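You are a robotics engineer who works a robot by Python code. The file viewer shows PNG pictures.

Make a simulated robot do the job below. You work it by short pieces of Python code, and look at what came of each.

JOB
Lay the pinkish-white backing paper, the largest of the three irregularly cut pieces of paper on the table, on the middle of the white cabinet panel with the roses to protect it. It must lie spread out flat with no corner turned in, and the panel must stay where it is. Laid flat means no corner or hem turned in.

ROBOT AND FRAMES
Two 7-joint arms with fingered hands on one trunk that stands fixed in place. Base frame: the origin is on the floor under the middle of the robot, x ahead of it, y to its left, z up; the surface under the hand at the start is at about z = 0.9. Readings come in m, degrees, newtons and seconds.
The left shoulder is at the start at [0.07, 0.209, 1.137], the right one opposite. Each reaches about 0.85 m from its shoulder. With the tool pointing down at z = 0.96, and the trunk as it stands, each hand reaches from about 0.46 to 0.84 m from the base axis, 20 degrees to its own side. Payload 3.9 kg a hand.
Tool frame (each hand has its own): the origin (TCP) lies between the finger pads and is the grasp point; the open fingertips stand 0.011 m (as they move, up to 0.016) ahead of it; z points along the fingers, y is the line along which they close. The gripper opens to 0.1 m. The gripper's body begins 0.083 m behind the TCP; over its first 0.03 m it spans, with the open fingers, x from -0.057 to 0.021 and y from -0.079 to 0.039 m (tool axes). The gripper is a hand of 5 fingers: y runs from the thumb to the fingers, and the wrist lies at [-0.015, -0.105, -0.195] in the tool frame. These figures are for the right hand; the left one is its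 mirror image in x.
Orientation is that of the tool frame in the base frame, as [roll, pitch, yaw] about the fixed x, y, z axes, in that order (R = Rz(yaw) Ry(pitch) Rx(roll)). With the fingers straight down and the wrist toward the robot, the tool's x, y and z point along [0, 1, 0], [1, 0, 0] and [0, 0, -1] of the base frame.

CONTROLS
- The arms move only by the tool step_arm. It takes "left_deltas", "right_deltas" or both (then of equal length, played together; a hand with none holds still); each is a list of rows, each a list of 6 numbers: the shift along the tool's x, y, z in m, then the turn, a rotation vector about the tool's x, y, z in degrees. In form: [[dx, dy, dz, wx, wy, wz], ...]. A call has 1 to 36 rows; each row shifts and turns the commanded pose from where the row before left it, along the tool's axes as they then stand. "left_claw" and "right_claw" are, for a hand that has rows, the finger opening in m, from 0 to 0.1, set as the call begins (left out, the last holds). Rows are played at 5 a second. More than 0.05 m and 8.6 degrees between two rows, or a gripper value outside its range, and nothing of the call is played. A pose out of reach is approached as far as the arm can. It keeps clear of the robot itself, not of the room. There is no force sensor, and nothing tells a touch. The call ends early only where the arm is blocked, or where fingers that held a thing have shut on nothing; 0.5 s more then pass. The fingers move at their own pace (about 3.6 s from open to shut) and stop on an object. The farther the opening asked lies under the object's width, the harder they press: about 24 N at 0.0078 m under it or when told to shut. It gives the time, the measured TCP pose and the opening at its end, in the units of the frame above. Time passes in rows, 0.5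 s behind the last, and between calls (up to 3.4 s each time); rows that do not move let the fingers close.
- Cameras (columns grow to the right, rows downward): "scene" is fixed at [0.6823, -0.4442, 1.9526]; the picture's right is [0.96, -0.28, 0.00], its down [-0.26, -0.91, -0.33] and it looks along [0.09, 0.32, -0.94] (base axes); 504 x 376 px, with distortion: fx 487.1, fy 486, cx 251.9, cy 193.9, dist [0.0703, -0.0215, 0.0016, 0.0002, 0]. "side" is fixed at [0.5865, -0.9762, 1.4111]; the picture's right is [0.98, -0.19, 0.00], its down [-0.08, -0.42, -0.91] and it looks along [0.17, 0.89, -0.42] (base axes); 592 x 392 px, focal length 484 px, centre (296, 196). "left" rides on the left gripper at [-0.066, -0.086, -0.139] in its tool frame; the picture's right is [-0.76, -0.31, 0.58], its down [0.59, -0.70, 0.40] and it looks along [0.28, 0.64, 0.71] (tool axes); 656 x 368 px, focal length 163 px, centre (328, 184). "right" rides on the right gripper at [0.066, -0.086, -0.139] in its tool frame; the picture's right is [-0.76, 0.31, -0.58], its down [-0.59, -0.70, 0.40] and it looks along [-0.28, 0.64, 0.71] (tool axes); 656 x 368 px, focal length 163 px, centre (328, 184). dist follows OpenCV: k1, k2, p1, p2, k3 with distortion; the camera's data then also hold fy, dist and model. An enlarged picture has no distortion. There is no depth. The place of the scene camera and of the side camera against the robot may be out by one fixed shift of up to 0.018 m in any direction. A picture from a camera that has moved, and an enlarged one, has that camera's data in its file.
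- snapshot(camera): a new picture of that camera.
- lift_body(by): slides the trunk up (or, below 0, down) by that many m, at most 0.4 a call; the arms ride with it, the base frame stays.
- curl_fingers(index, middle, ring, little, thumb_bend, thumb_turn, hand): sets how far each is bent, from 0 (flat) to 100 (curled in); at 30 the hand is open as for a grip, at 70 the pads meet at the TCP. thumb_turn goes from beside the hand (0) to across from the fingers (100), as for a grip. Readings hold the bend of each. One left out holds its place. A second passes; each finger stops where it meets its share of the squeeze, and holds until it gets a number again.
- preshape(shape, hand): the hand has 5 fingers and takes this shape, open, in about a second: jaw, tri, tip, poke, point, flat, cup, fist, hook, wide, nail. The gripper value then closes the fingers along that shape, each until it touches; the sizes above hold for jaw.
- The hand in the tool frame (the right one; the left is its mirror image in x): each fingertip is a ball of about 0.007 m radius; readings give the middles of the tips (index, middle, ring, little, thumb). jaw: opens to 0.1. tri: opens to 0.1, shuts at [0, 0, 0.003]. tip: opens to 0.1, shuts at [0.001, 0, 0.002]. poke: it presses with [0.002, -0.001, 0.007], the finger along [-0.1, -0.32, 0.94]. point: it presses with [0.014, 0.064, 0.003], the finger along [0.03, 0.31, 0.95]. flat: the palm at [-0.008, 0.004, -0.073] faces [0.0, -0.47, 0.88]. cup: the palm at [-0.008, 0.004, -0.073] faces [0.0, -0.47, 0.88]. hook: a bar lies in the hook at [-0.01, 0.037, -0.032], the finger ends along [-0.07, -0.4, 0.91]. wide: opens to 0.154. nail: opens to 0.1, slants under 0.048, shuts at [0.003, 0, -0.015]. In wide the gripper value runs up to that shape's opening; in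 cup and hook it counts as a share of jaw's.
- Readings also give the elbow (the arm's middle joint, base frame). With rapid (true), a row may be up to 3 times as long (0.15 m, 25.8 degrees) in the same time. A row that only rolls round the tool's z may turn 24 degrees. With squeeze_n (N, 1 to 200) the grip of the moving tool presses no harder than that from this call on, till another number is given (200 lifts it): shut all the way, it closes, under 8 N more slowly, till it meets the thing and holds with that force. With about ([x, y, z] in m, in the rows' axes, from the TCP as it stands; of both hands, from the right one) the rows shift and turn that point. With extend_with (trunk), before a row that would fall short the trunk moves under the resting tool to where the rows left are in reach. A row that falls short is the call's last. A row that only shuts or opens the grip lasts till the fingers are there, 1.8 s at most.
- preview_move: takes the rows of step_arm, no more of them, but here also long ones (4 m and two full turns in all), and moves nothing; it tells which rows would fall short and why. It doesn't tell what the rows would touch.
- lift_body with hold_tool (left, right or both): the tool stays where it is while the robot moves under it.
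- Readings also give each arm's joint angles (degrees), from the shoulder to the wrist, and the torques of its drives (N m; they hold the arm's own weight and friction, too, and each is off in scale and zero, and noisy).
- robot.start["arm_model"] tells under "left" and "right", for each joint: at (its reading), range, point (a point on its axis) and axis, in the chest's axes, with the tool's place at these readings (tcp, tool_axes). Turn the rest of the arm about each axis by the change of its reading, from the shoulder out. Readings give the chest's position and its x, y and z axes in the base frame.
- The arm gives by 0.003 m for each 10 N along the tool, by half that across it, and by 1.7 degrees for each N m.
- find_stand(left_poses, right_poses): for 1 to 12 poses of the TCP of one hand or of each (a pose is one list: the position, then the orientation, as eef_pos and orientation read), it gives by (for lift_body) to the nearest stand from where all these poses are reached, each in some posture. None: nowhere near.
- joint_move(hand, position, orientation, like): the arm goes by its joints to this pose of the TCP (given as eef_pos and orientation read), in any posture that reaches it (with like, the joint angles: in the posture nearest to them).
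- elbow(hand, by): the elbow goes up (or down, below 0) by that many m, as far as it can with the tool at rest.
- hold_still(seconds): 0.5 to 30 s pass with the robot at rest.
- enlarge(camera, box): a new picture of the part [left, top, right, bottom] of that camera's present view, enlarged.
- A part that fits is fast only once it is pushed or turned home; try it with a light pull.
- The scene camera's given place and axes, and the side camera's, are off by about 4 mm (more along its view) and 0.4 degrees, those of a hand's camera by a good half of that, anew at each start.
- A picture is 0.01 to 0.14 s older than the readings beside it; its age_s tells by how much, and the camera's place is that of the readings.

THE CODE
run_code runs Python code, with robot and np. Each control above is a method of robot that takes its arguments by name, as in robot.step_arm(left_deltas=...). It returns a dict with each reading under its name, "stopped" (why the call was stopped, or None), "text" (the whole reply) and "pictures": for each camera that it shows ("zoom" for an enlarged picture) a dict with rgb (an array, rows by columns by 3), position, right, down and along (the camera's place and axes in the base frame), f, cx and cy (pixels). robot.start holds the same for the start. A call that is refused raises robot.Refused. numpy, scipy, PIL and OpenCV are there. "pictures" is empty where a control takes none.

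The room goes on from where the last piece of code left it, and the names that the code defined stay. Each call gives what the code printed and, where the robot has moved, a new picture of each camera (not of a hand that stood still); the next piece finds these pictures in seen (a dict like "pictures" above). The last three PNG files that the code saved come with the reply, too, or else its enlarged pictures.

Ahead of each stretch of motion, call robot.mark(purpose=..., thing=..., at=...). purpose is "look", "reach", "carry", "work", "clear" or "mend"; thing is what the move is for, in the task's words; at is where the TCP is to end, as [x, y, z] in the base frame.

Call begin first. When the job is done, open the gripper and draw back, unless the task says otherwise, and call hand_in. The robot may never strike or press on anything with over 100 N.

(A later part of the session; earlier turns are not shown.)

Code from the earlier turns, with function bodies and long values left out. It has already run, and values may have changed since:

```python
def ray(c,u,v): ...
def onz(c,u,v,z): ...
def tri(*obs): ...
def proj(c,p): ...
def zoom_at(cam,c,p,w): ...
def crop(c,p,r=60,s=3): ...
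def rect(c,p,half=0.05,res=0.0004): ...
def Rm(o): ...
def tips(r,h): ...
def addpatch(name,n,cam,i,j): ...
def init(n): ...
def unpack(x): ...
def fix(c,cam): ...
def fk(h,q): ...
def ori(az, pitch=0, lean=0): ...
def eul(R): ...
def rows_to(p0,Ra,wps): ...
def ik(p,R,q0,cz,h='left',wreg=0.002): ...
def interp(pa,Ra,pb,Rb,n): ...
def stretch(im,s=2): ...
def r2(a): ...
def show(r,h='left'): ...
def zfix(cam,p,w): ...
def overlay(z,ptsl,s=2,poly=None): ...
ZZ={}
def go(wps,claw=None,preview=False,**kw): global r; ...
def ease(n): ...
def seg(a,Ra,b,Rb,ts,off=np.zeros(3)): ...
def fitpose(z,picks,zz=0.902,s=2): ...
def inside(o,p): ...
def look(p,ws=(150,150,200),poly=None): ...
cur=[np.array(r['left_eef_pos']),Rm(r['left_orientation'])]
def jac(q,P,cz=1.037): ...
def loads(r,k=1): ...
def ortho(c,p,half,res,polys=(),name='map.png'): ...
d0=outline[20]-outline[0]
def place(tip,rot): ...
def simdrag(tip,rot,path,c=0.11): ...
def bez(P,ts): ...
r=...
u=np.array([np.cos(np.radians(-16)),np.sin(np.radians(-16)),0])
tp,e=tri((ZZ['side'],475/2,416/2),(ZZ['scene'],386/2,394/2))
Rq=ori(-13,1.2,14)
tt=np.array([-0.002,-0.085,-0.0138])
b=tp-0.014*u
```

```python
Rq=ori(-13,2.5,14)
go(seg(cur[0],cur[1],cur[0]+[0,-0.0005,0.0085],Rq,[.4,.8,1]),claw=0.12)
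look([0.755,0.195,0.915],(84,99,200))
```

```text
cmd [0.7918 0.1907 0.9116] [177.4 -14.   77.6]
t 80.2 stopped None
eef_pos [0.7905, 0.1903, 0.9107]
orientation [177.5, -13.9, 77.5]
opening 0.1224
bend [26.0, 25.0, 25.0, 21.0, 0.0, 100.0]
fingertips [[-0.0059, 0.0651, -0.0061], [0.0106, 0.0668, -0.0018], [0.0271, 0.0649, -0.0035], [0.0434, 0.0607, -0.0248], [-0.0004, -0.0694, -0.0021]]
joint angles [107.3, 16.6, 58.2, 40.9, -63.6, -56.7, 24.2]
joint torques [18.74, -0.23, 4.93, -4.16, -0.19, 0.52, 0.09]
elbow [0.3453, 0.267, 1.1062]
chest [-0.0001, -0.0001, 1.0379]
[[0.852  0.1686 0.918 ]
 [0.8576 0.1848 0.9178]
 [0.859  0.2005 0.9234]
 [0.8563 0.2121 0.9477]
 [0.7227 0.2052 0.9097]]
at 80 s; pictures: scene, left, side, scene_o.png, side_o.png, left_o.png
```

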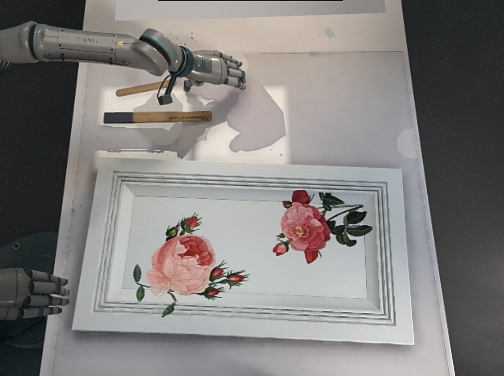

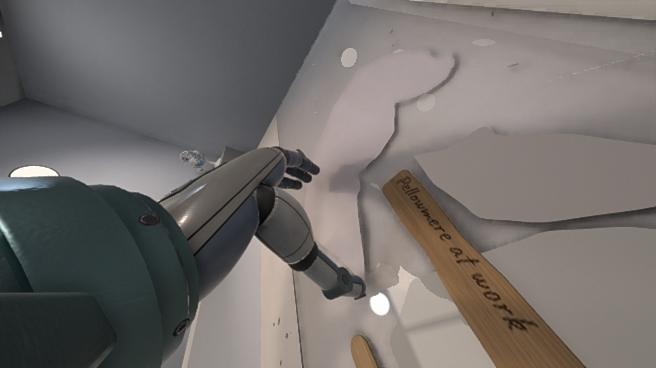

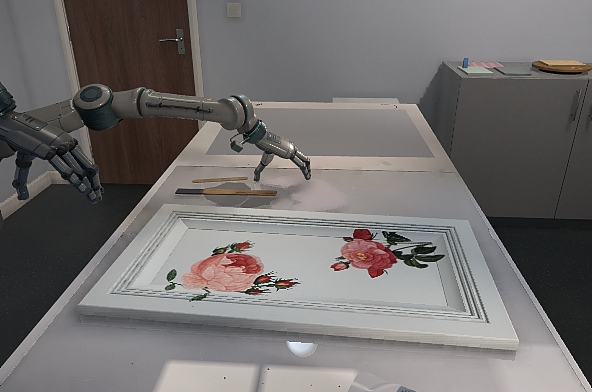

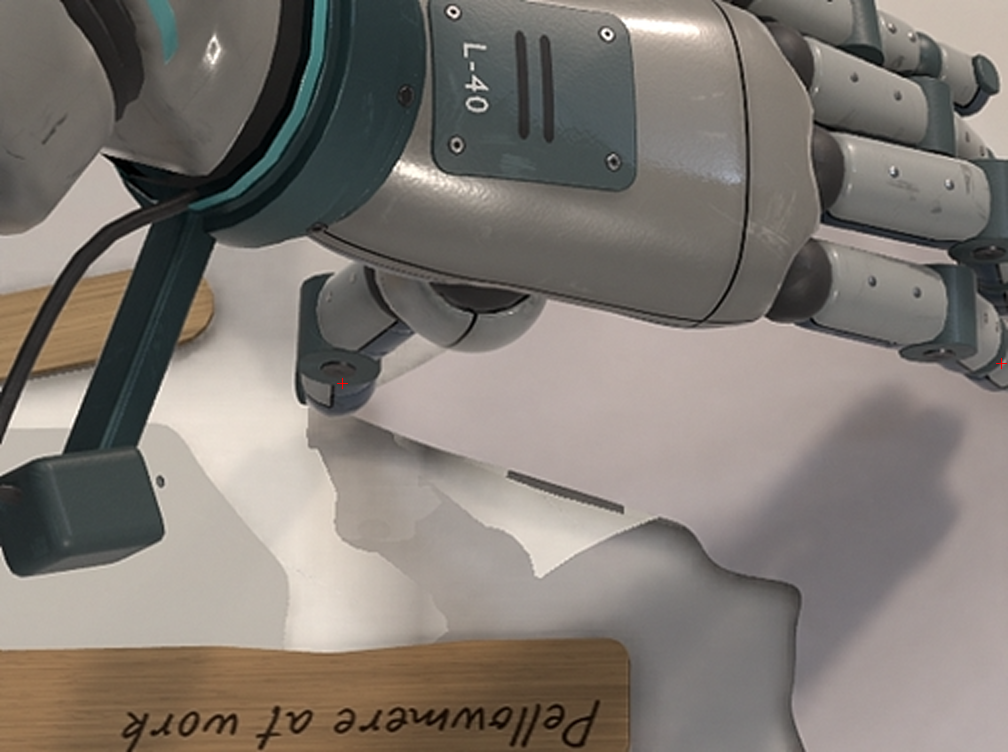

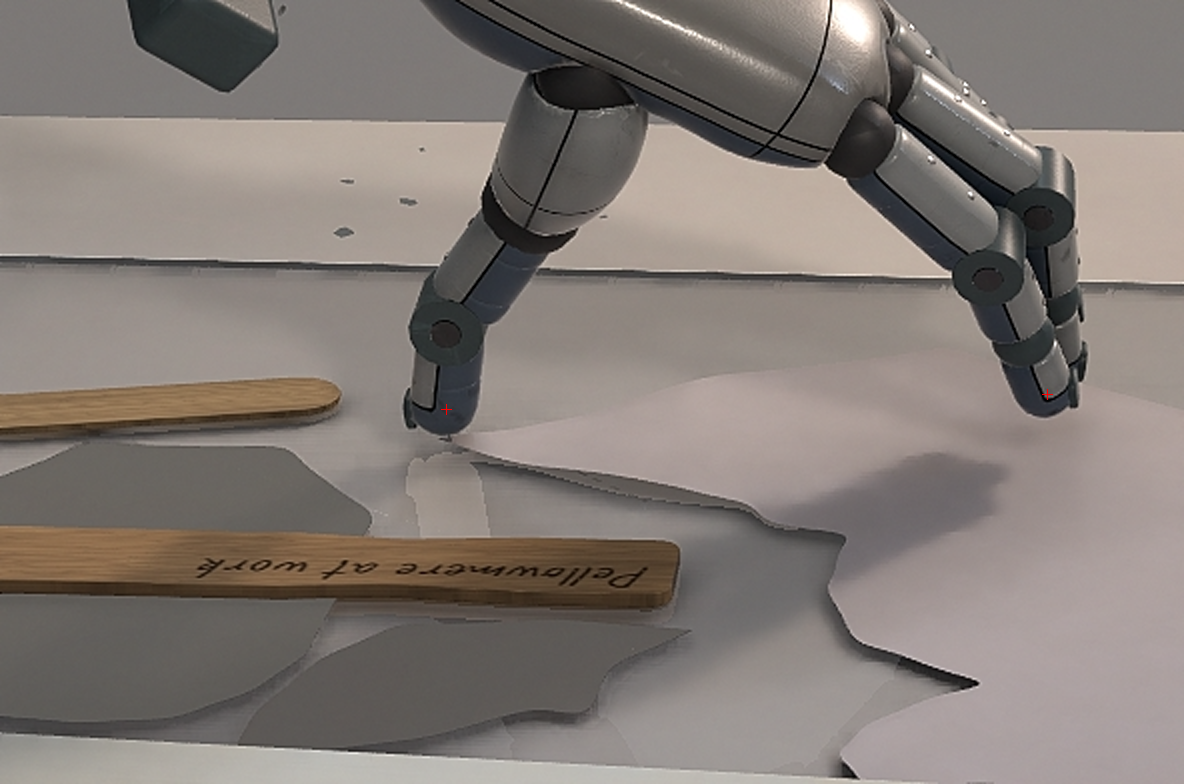

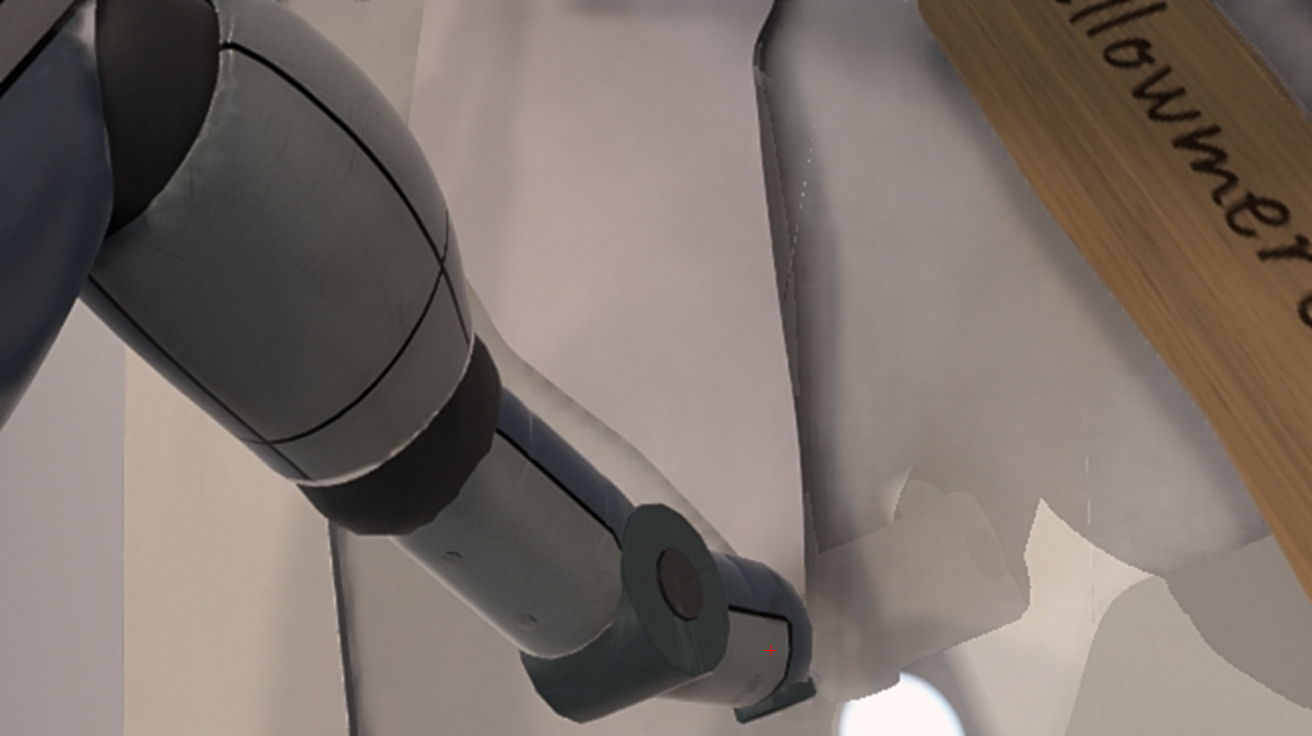

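```python
tb,e=tri((ZZ['side'],443/2,402/2),(ZZ['scene'],339/2,380/2));print('thumb seen',tb,e)
tt=cur[1].T@(tb-cur[0]);print(tt)
Rq=ori(-13,0,14);b=tp-0.0088*u;b[2]=0.9072
wps=seg(tb,cur[1],tb-0.005*u+[0,0,.002],cur[1],[1],tt)+seg(tb,cur[1],tb-0.011*u+[0,0,.002],cur[1],[1],tt)
wps+=seg(tb-0.014*u,cur[1],b-0.004*u,Rq,[.4,1],tt)+seg(b-0.004*u,Rq,b,Rq,[.5,1],tt)
go(wps)
look([0.755,0.195,0.915],(84,99,200))
```

```text
thumb seen [0.722  0.2048 0.9118] [0.0002, 0.0002]
[-0.0011 -0.071  -0.0037]
cmd [0.7819 0.1906 0.9039] [180. -14.  77.]
t 81.9 stopped None
eef_pos [0.7815, 0.1895, 0.9045]
orientation [-180.0, -14.1, 76.8]
opening 0.1202
bend [24.0, 25.0, 24.0, 17.0, 0.0, 100.0]
fingertips [[-0.006, 0.0669, -0.0062], [0.0106, 0.0668, -0.0018], [0.0281, 0.0668, -0.0053], [0.0433, 0.0635, -0.028], [0.0006, -0.0675, -0.0027]]
joint angles [107.8, 17.0, 57.3, 42.4, -62.2, -58.8, 24.8]
joint torques [17.57, -0.61, 4.5, -3.65, -0.18, 0.71, 0.17]
elbow [0.345, 0.2702, 1.109]
chest [-0.0004, -0.0002, 1.0379]
[[0.845  0.1671 0.9091]
 [0.8488 0.1838 0.9088]
 [0.8525 0.1995 0.9165]
 [0.8514 0.2092 0.9422]
 [0.7158 0.2048 0.9073]]
at 82 s; pictures: scene, left, side, scene_o.png, side_o.png, left_o.png
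```

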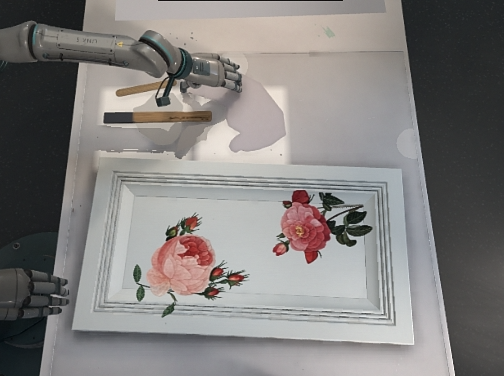

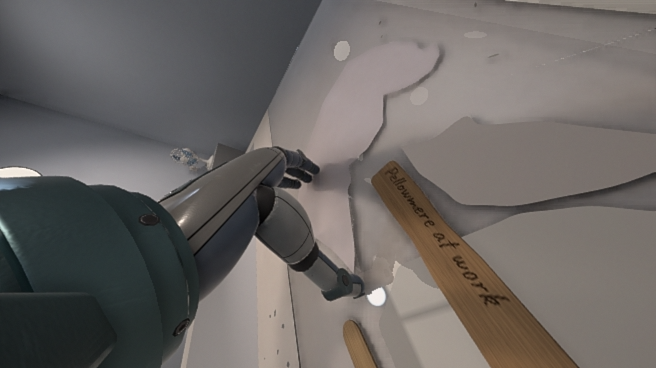

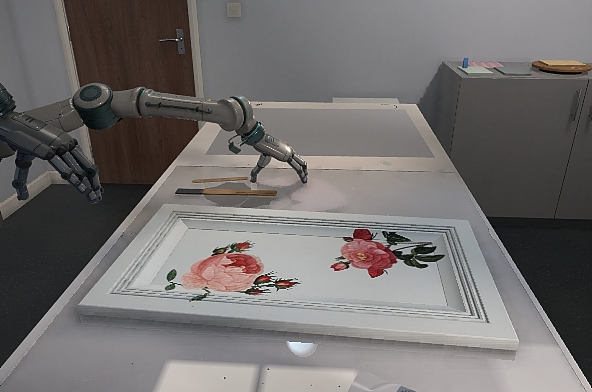

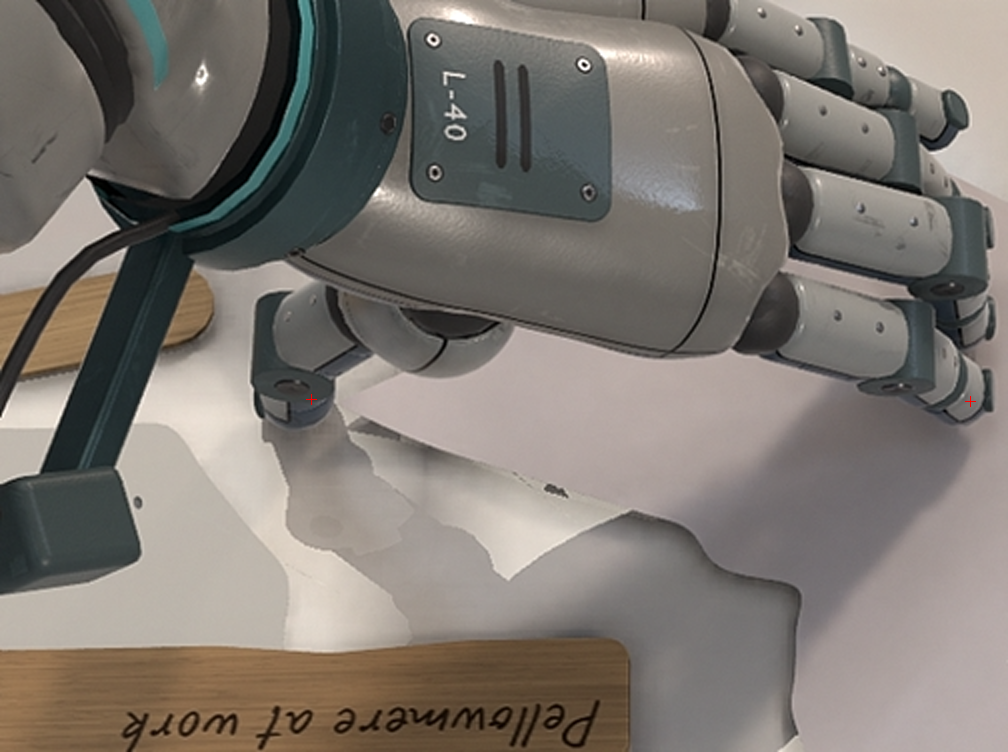

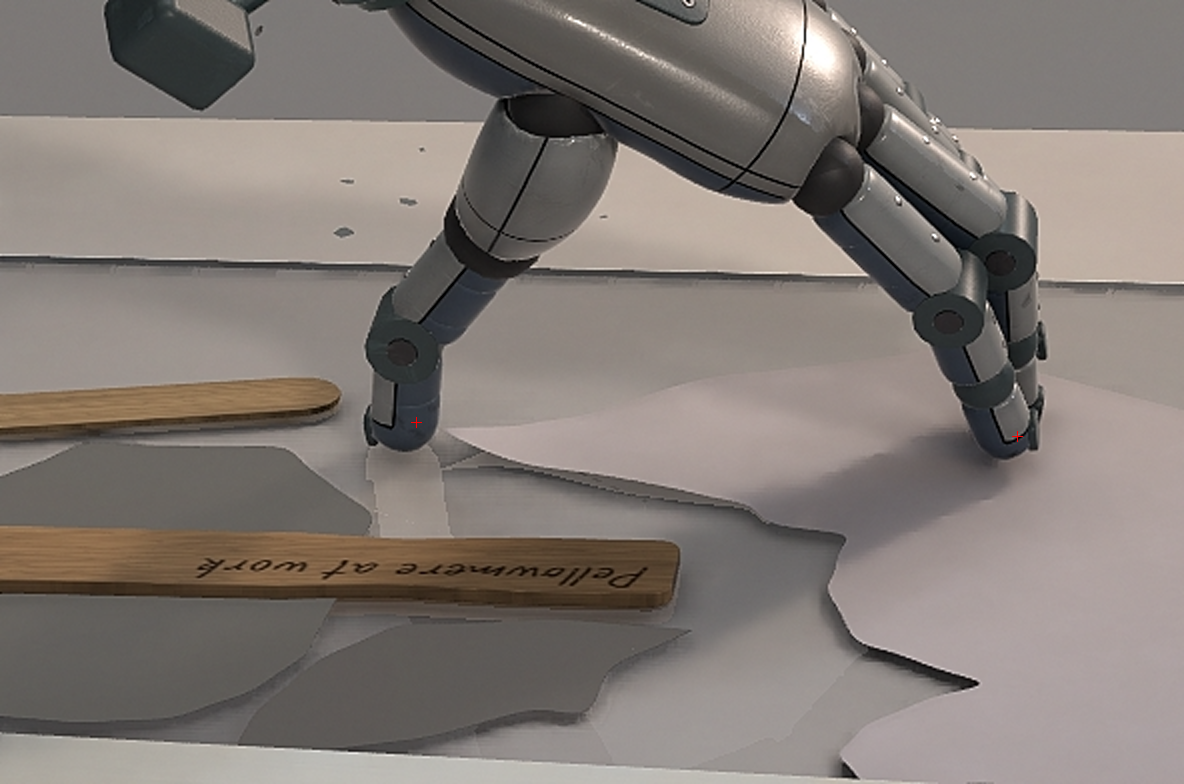

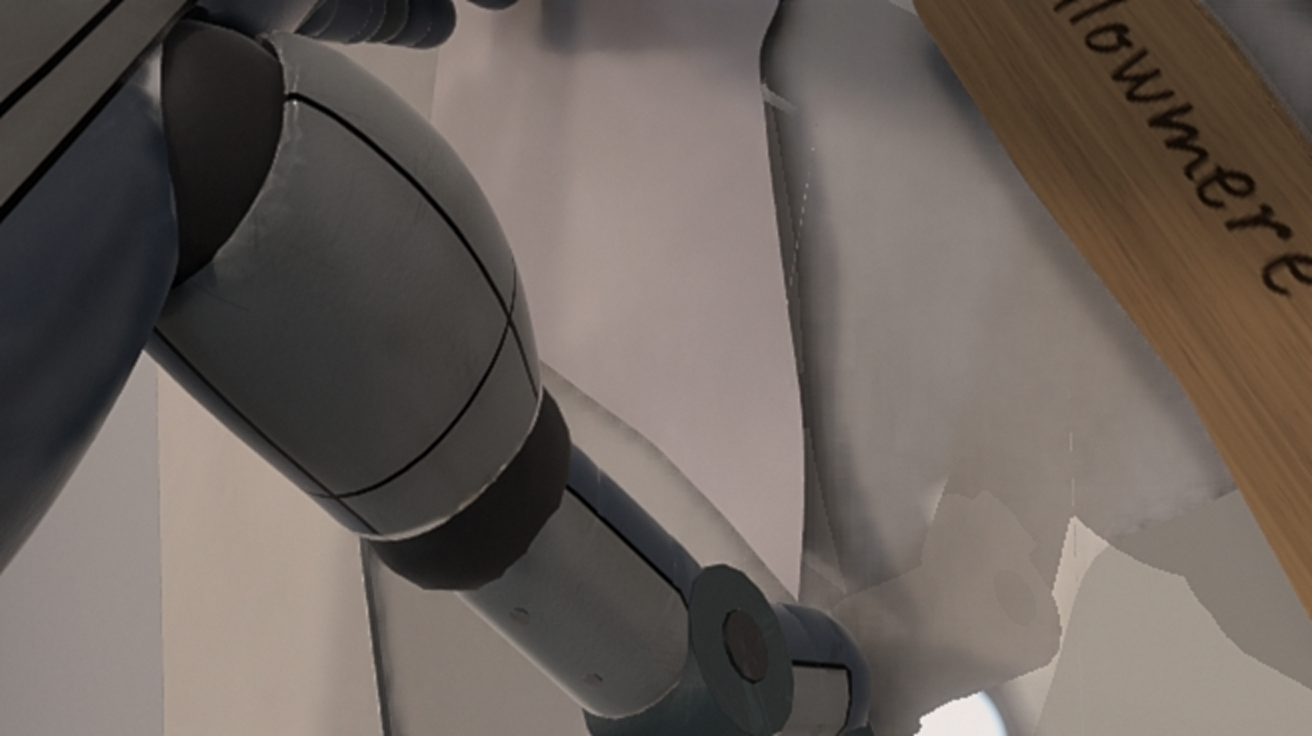

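```python
def thumb_at(o): return np.array([0,-(o/2+0.008),np.interp(o,[0,0.055,0.1,0.12],[0.003,0.0035,0.0027,-0.003])])
wps=[]
for k in range(1,12):
    o=max(0.06,0.12-0.0056*k);R=ori(-13,min(4,1.7*k),14);hz=np.interp(k,[0,3,8],[0.9072,0.9085,0.9105])
    p=cur[0]+0.0015*u*min(1,k);p[2]=hz-(R@thumb_at(o))[2];wps.append((p,R))
go(wps,claw=0.06)
look([0.775,0.19,0.915],(84,99,200))
```

```text
cmd [0.7833 0.1901 0.9165] [175.9 -14.   78. ]
t 84.2 stopped None
eef_pos [0.7828, 0.1904, 0.9166]
orientation [176.0, -13.8, 77.7]
opening 0.0601
bend [46.0, 47.0, 46.0, 46.0, 46.0, 100.0]
fingertips [[-0.0058, 0.0373, 0.0038], [0.0111, 0.0365, 0.0038], [0.0279, 0.0368, 0.0018], [0.0417, 0.038, -0.0139], [-0.0006, -0.038, 0.0038]]
joint angles [110.8, 19.7, 55.3, 48.4, -65.8, -53.7, 28.0]
joint torques [18.18, -0.09, 5.18, -3.99, -0.34, 0.6, 0.12]
elbow [0.34, 0.2825, 1.1217]
chest [-0.0, -0.0002, 1.0379]
[[0.8183 0.1772 0.9141]
 [0.821  0.1934 0.918 ]
 [0.8245 0.2088 0.924 ]
 [0.8267 0.2182 0.9426]
 [0.7462 0.1994 0.9102]]
at 84 s; pictures: scene, left, side, scene_o.png, side_o.png, left_o.png
```

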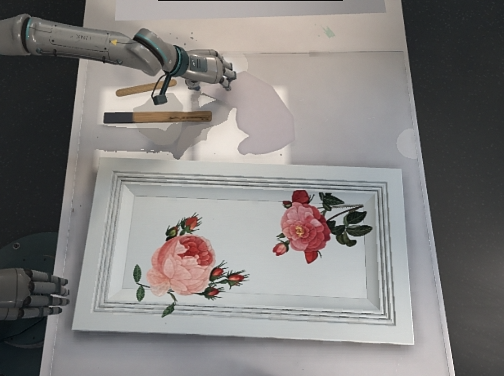

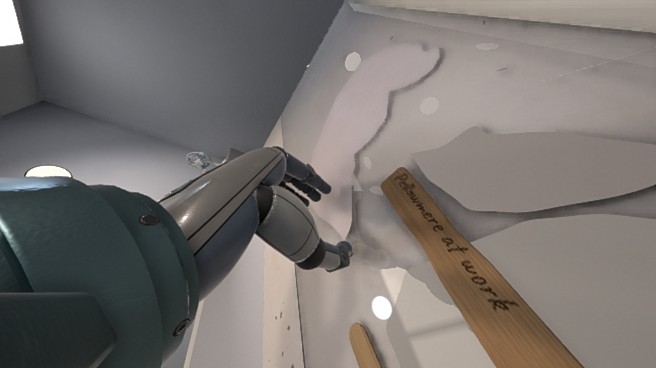

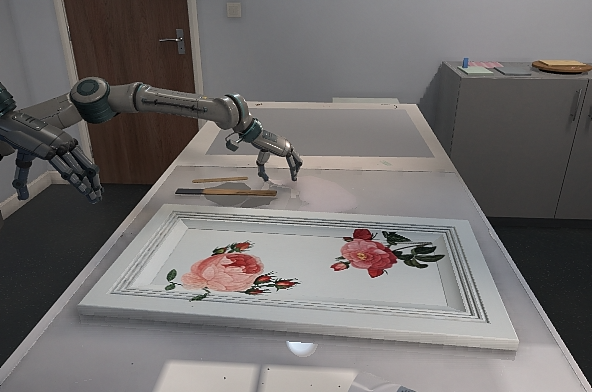

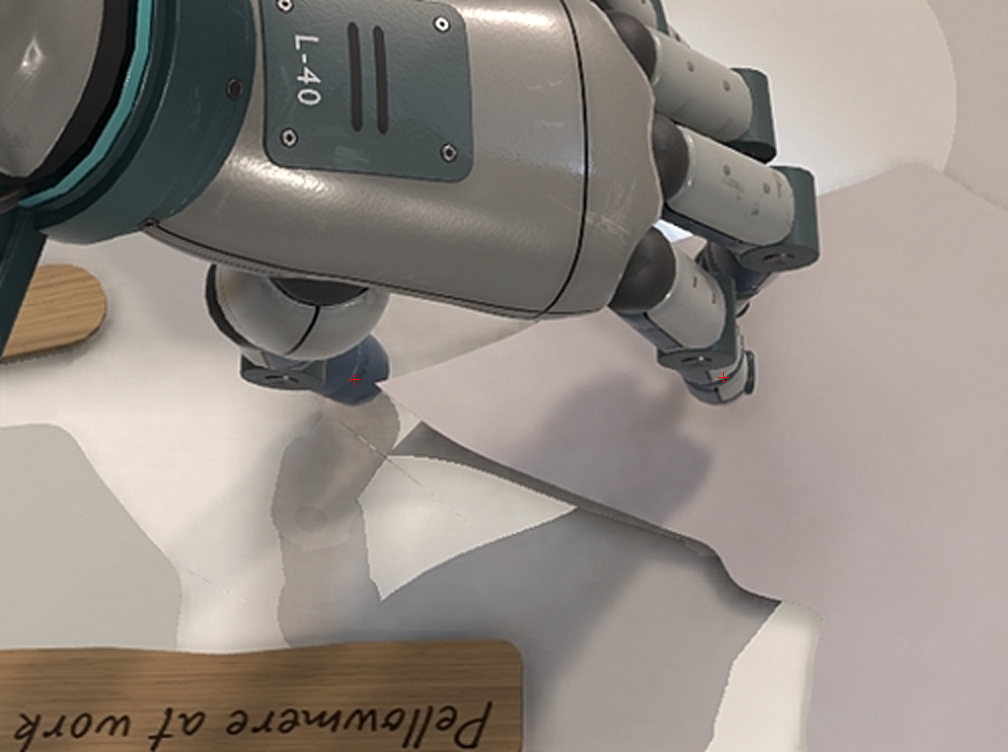

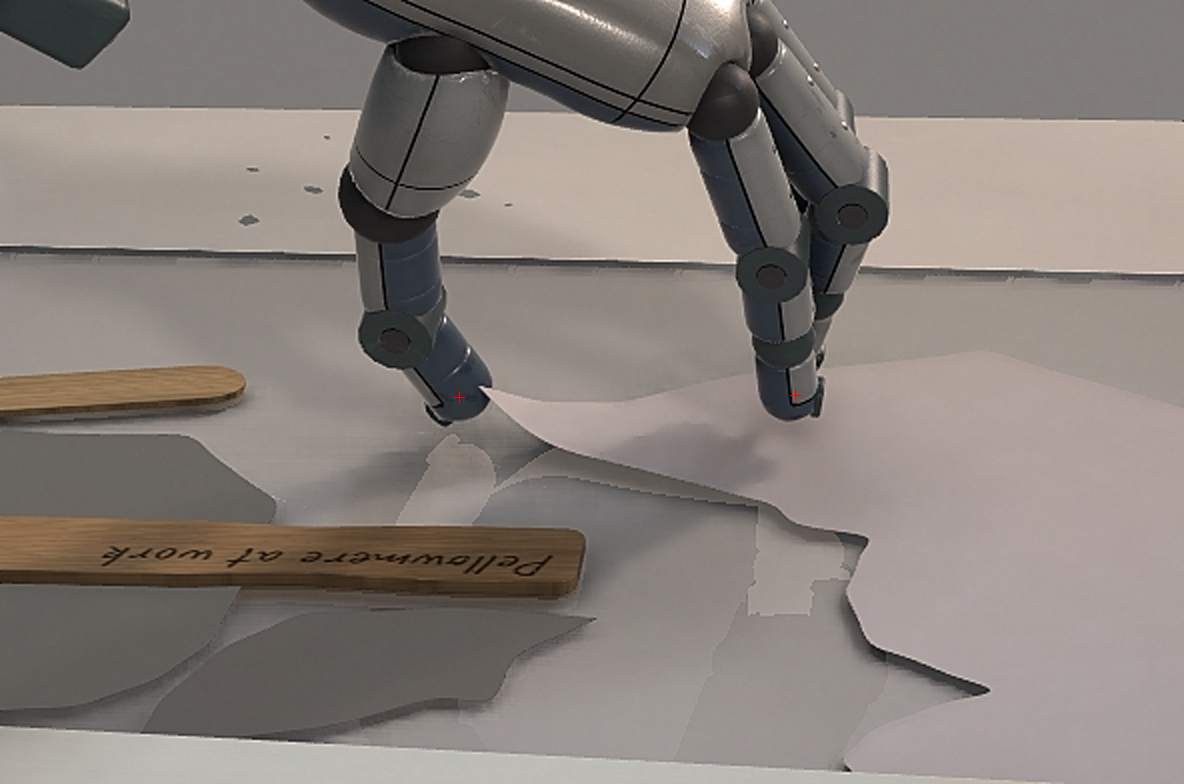

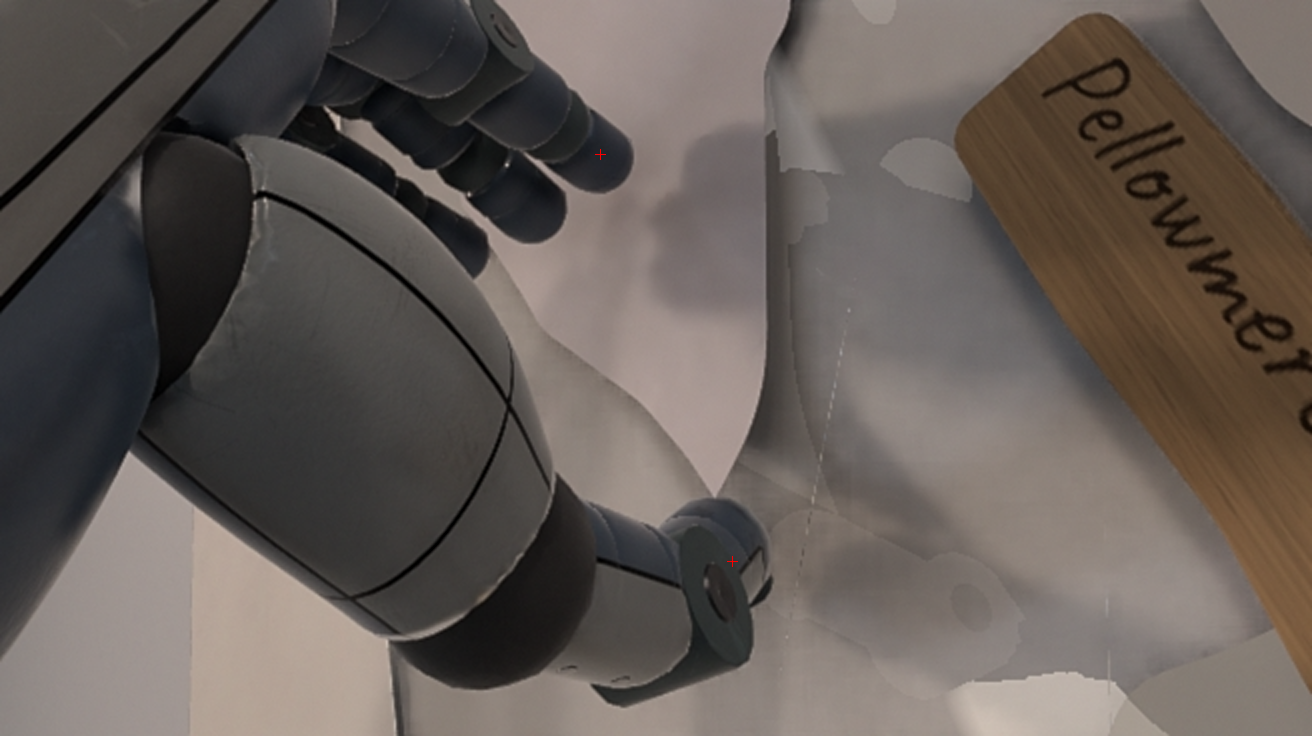

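```python
Rq=ori(-13,-1.5,14);p=cur[0].copy();p[2]=0.9105
go(seg(cur[0],cur[1],p,Rq,[.35,.75,1,1,1]),claw=0.032)
look([0.785,0.19,0.915],(84,99,200))
```

```text
cmd [0.7833 0.1901 0.9105] [-178.5  -14.    76.6]
t 86.1 stopped stopped in row 5 (left hand): the held thing left the tool; the commanded pose is now the measured one
eef_pos [0.7827, 0.1883, 0.9131]
orientation [-178.8, -14.2, 76.5]
opening 0.0379
bend [50.0, 58.0, 57.0, 57.0, 58.0, 100.0]
fingertips [[-0.0061, 0.0327, 0.0042], [0.0111, 0.0222, 0.0036], [0.0278, 0.0238, 0.001], [0.0428, 0.0249, -0.0111], [0.0, -0.0239, 0.003]]
joint angles [107.1, 14.6, 58.2, 37.2, -58.9, -62.1, 22.2]
joint torques [16.81, -0.77, 3.84, -3.66, -0.13, 0.34, 0.04]
elbow [0.3464, 0.2544, 1.1055]
chest [-0.0004, -0.0003, 1.0379]
[[0.8133 0.1761 0.9069]
 [0.807  0.1946 0.9119]
 [0.8122 0.2093 0.9185]
 [0.8162 0.2203 0.9339]
 [0.7595 0.1945 0.9107]]
at 86 s; pictures: scene, left, side, scene_o.png, side_o.png, left_o.png
```

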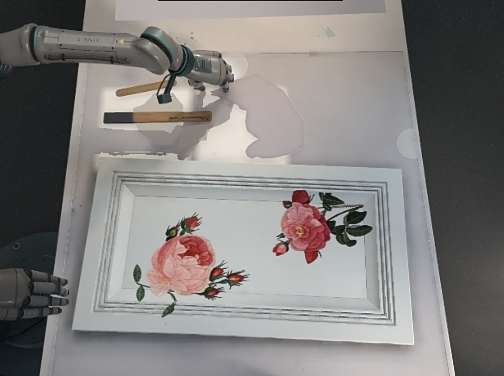

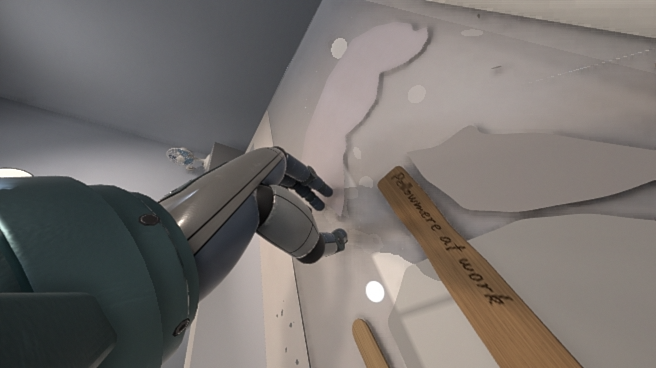

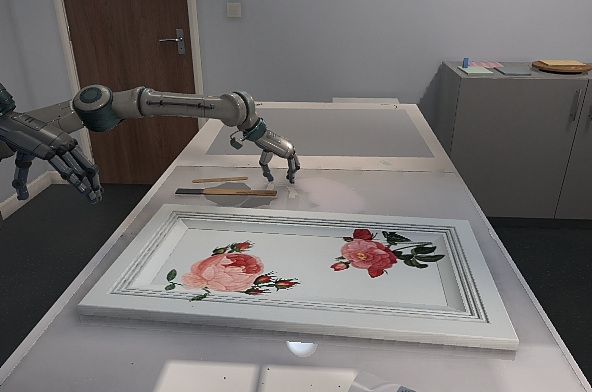

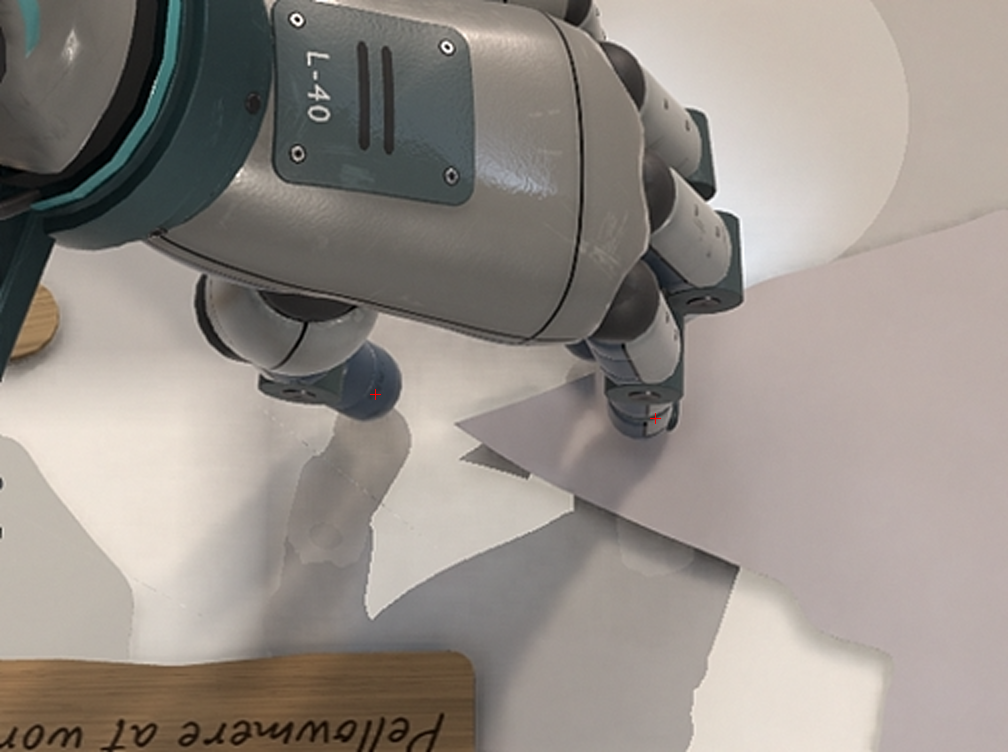

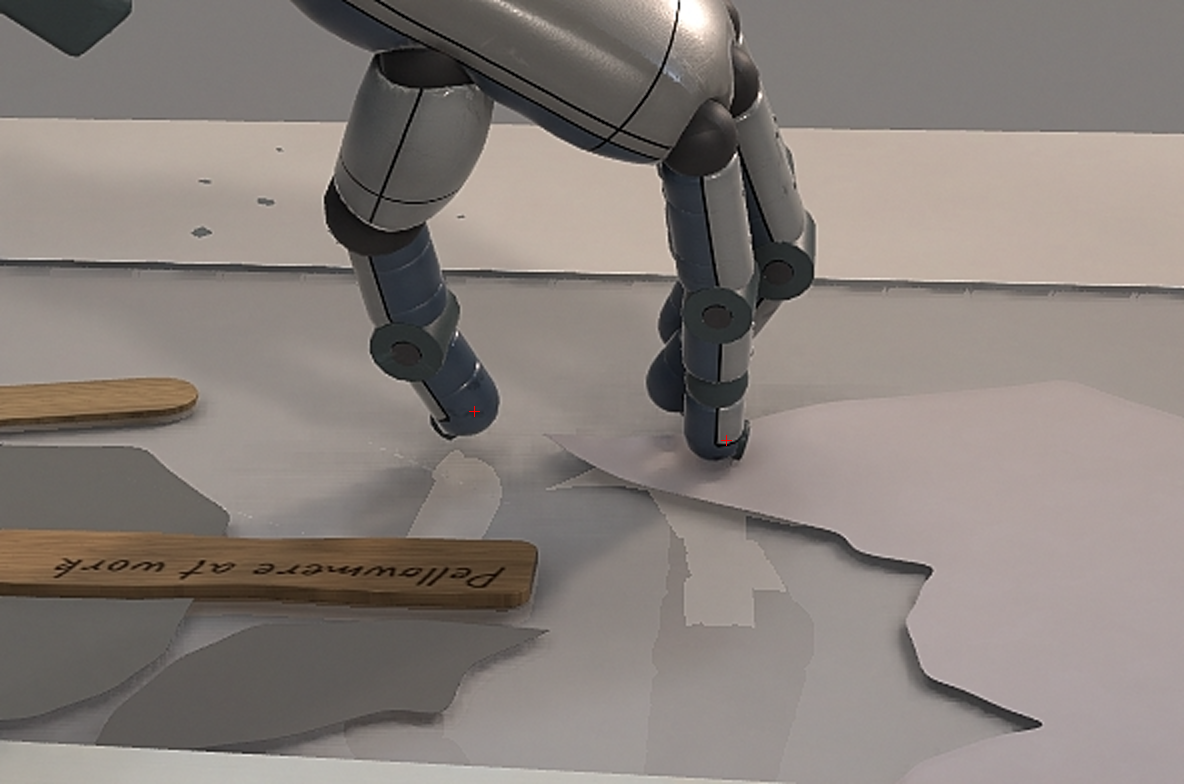

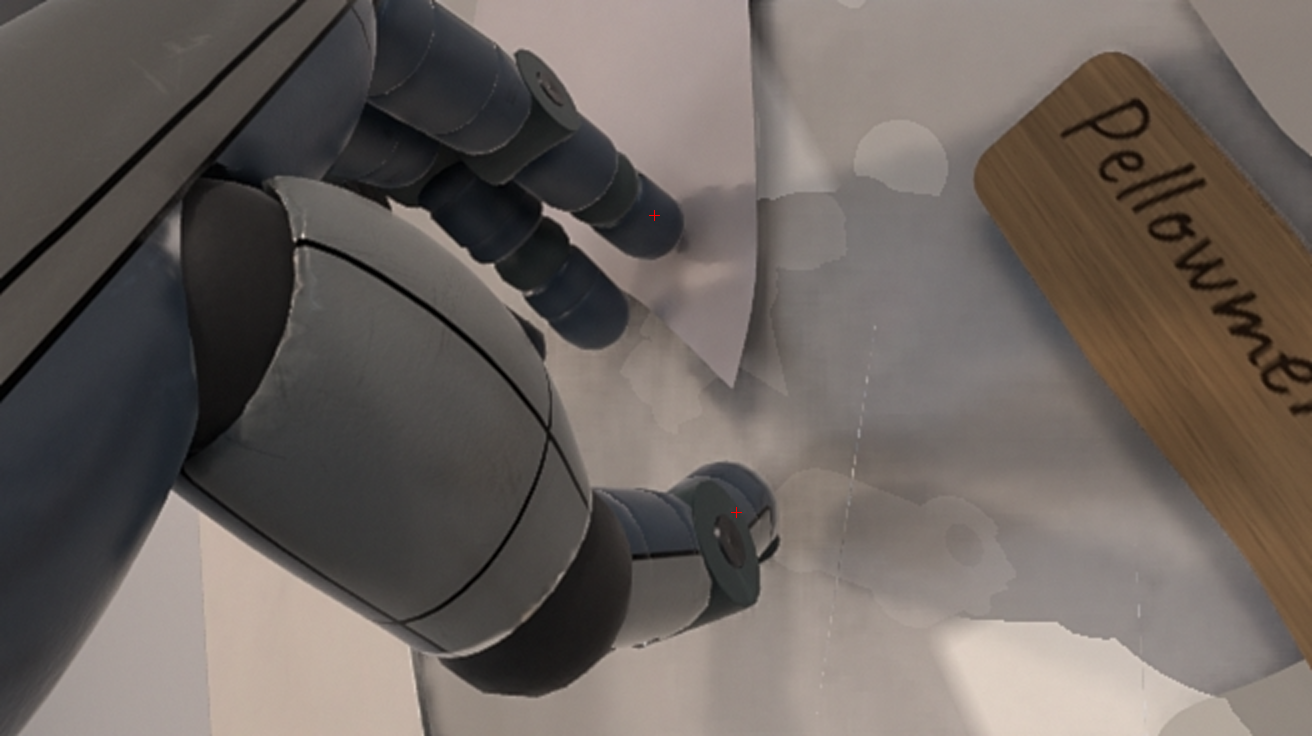

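```python
tp,e=tri((ZZ['side'],544/2,434/2),(ZZ['scene'],455/2,424/2),(ZZ['left'],734/2,388/2));print(tp,e)
nt=onz(ZZ['scene'],892/2,655/2,0.902);d1=nt-tp;th=np.degrees(np.arctan2(d1[1],d1[0])-np.arctan2(d0[1],d0[0]));print(th)
cur=[np.array(r['left_eef_pos']),Rm(r['left_orientation'])]
mv=np.array([0.727,0.198,0])-tp;mv[2]=0;print(mv)
robot.mark(purpose='mend',thing='pinkish-white backing paper (slide back and repeat the edge grip)',at=[0.785,0.187,0.905])
p=cur[0]+[0,0,-0.002];R=ori(-13,-2,14)
wps=[(p,R)]+seg(p,R,p+mv,R,ease(7));wps+=[(p+mv+[0,0,d],R) for d in(0.004,0.012)]
if go(wps):
    Rq=ori(-15,0.5,14);tt=np.array([-0.0011,-0.0705,-0.0035]);u=np.array([np.cos(np.radians(-18)),np.sin(np.radians(-18)),0])
    b=tp+mv-0.017*u;b[2]=0.9125
    wps=seg(cur[0],cur[1],b-Rq@tt,Rq,np.linspace(0,1,16)[1:]**1.3)
    wps=[(np.r_[p[:2],cur[0][2]+(p[2]-cur[0][2])*max(0,(k-8)/6)],R) for k,(p,R) in enumerate(wps)]
    go(wps,claw=0.12)
    look([0.765,0.19,0.915],(84,99,200))
```

```text
[0.7737 0.1834 0.9093] [0.0006, 0.0008, 0.0007]
-39.91048002782372
[-0.0467  0.0146  0.    ]
cmd [0.736  0.2029 0.9231] [-177.9  -14.    76.5]
t 88.6 stopped None
eef_pos [0.7352, 0.2038, 0.9221]
orientation [-177.8, -13.6, 76.2]
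opening 0.0292
bend [57.0, 58.0, 57.0, 57.0, 58.0, 100.0]
fingertips [[-0.0061, 0.0231, 0.0038], [0.0111, 0.0222, 0.0036], [0.0278, 0.0238, 0.001], [0.0428, 0.0249, -0.0111], [0.0, -0.0239, 0.003]]
joint angles [117.8, 25.8, 52.2, 61.1, -62.4, -60.0, 31.9]
joint torques [16.91, -1.65, 6.05, -4.63, -0.29, 0.37, 0.1]
elbow [0.3195, 0.3117, 1.1497]
chest [-0.0001, -0.0003, 1.0379]
[[0.7563 0.1936 0.9161]
 [0.7594 0.21   0.9204]
 [0.7648 0.2248 0.9268]
 [0.7691 0.2358 0.942 ]
 [0.712  0.21   0.9201]]
cmd [0.7794 0.1868 0.91  ] [179.5 -14.   75.1]
t 92.1 stopped None
eef_pos [0.7789, 0.1876, 0.9084]
orientation [179.7, -13.9, 75.4]
opening 0.1192
bend [24.0, 25.0, 24.0, 17.0, 0.0, 100.0]
fingertips [[-0.0059, 0.0655, -0.0062], [0.011, 0.0678, -0.0019], [0.0264, 0.0676, -0.0055], [0.0426, 0.0627, -0.0276], [-0.0005, -0.0681, -0.0015]]
joint angles [109.4, 17.3, 54.9, 44.0, -59.4, -57.3, 22.8]
joint torques [19.28, 0.1, 4.69, -4.34, -0.32, 0.62, 0.1]
elbow [0.341, 0.2701, 1.1146]
chest [-0.0, -0.0002, 1.0379]
[[0.8404 0.164  0.9133]
 [0.8471 0.1803 0.9132]
 [0.8504 0.194  0.9204]
 [0.8482 0.2054 0.9457]
 [0.7128 0.204  0.9094]]
at 92 s; pictures: scene, left, side, scene_o.png, side_o.png, left_o.png
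```

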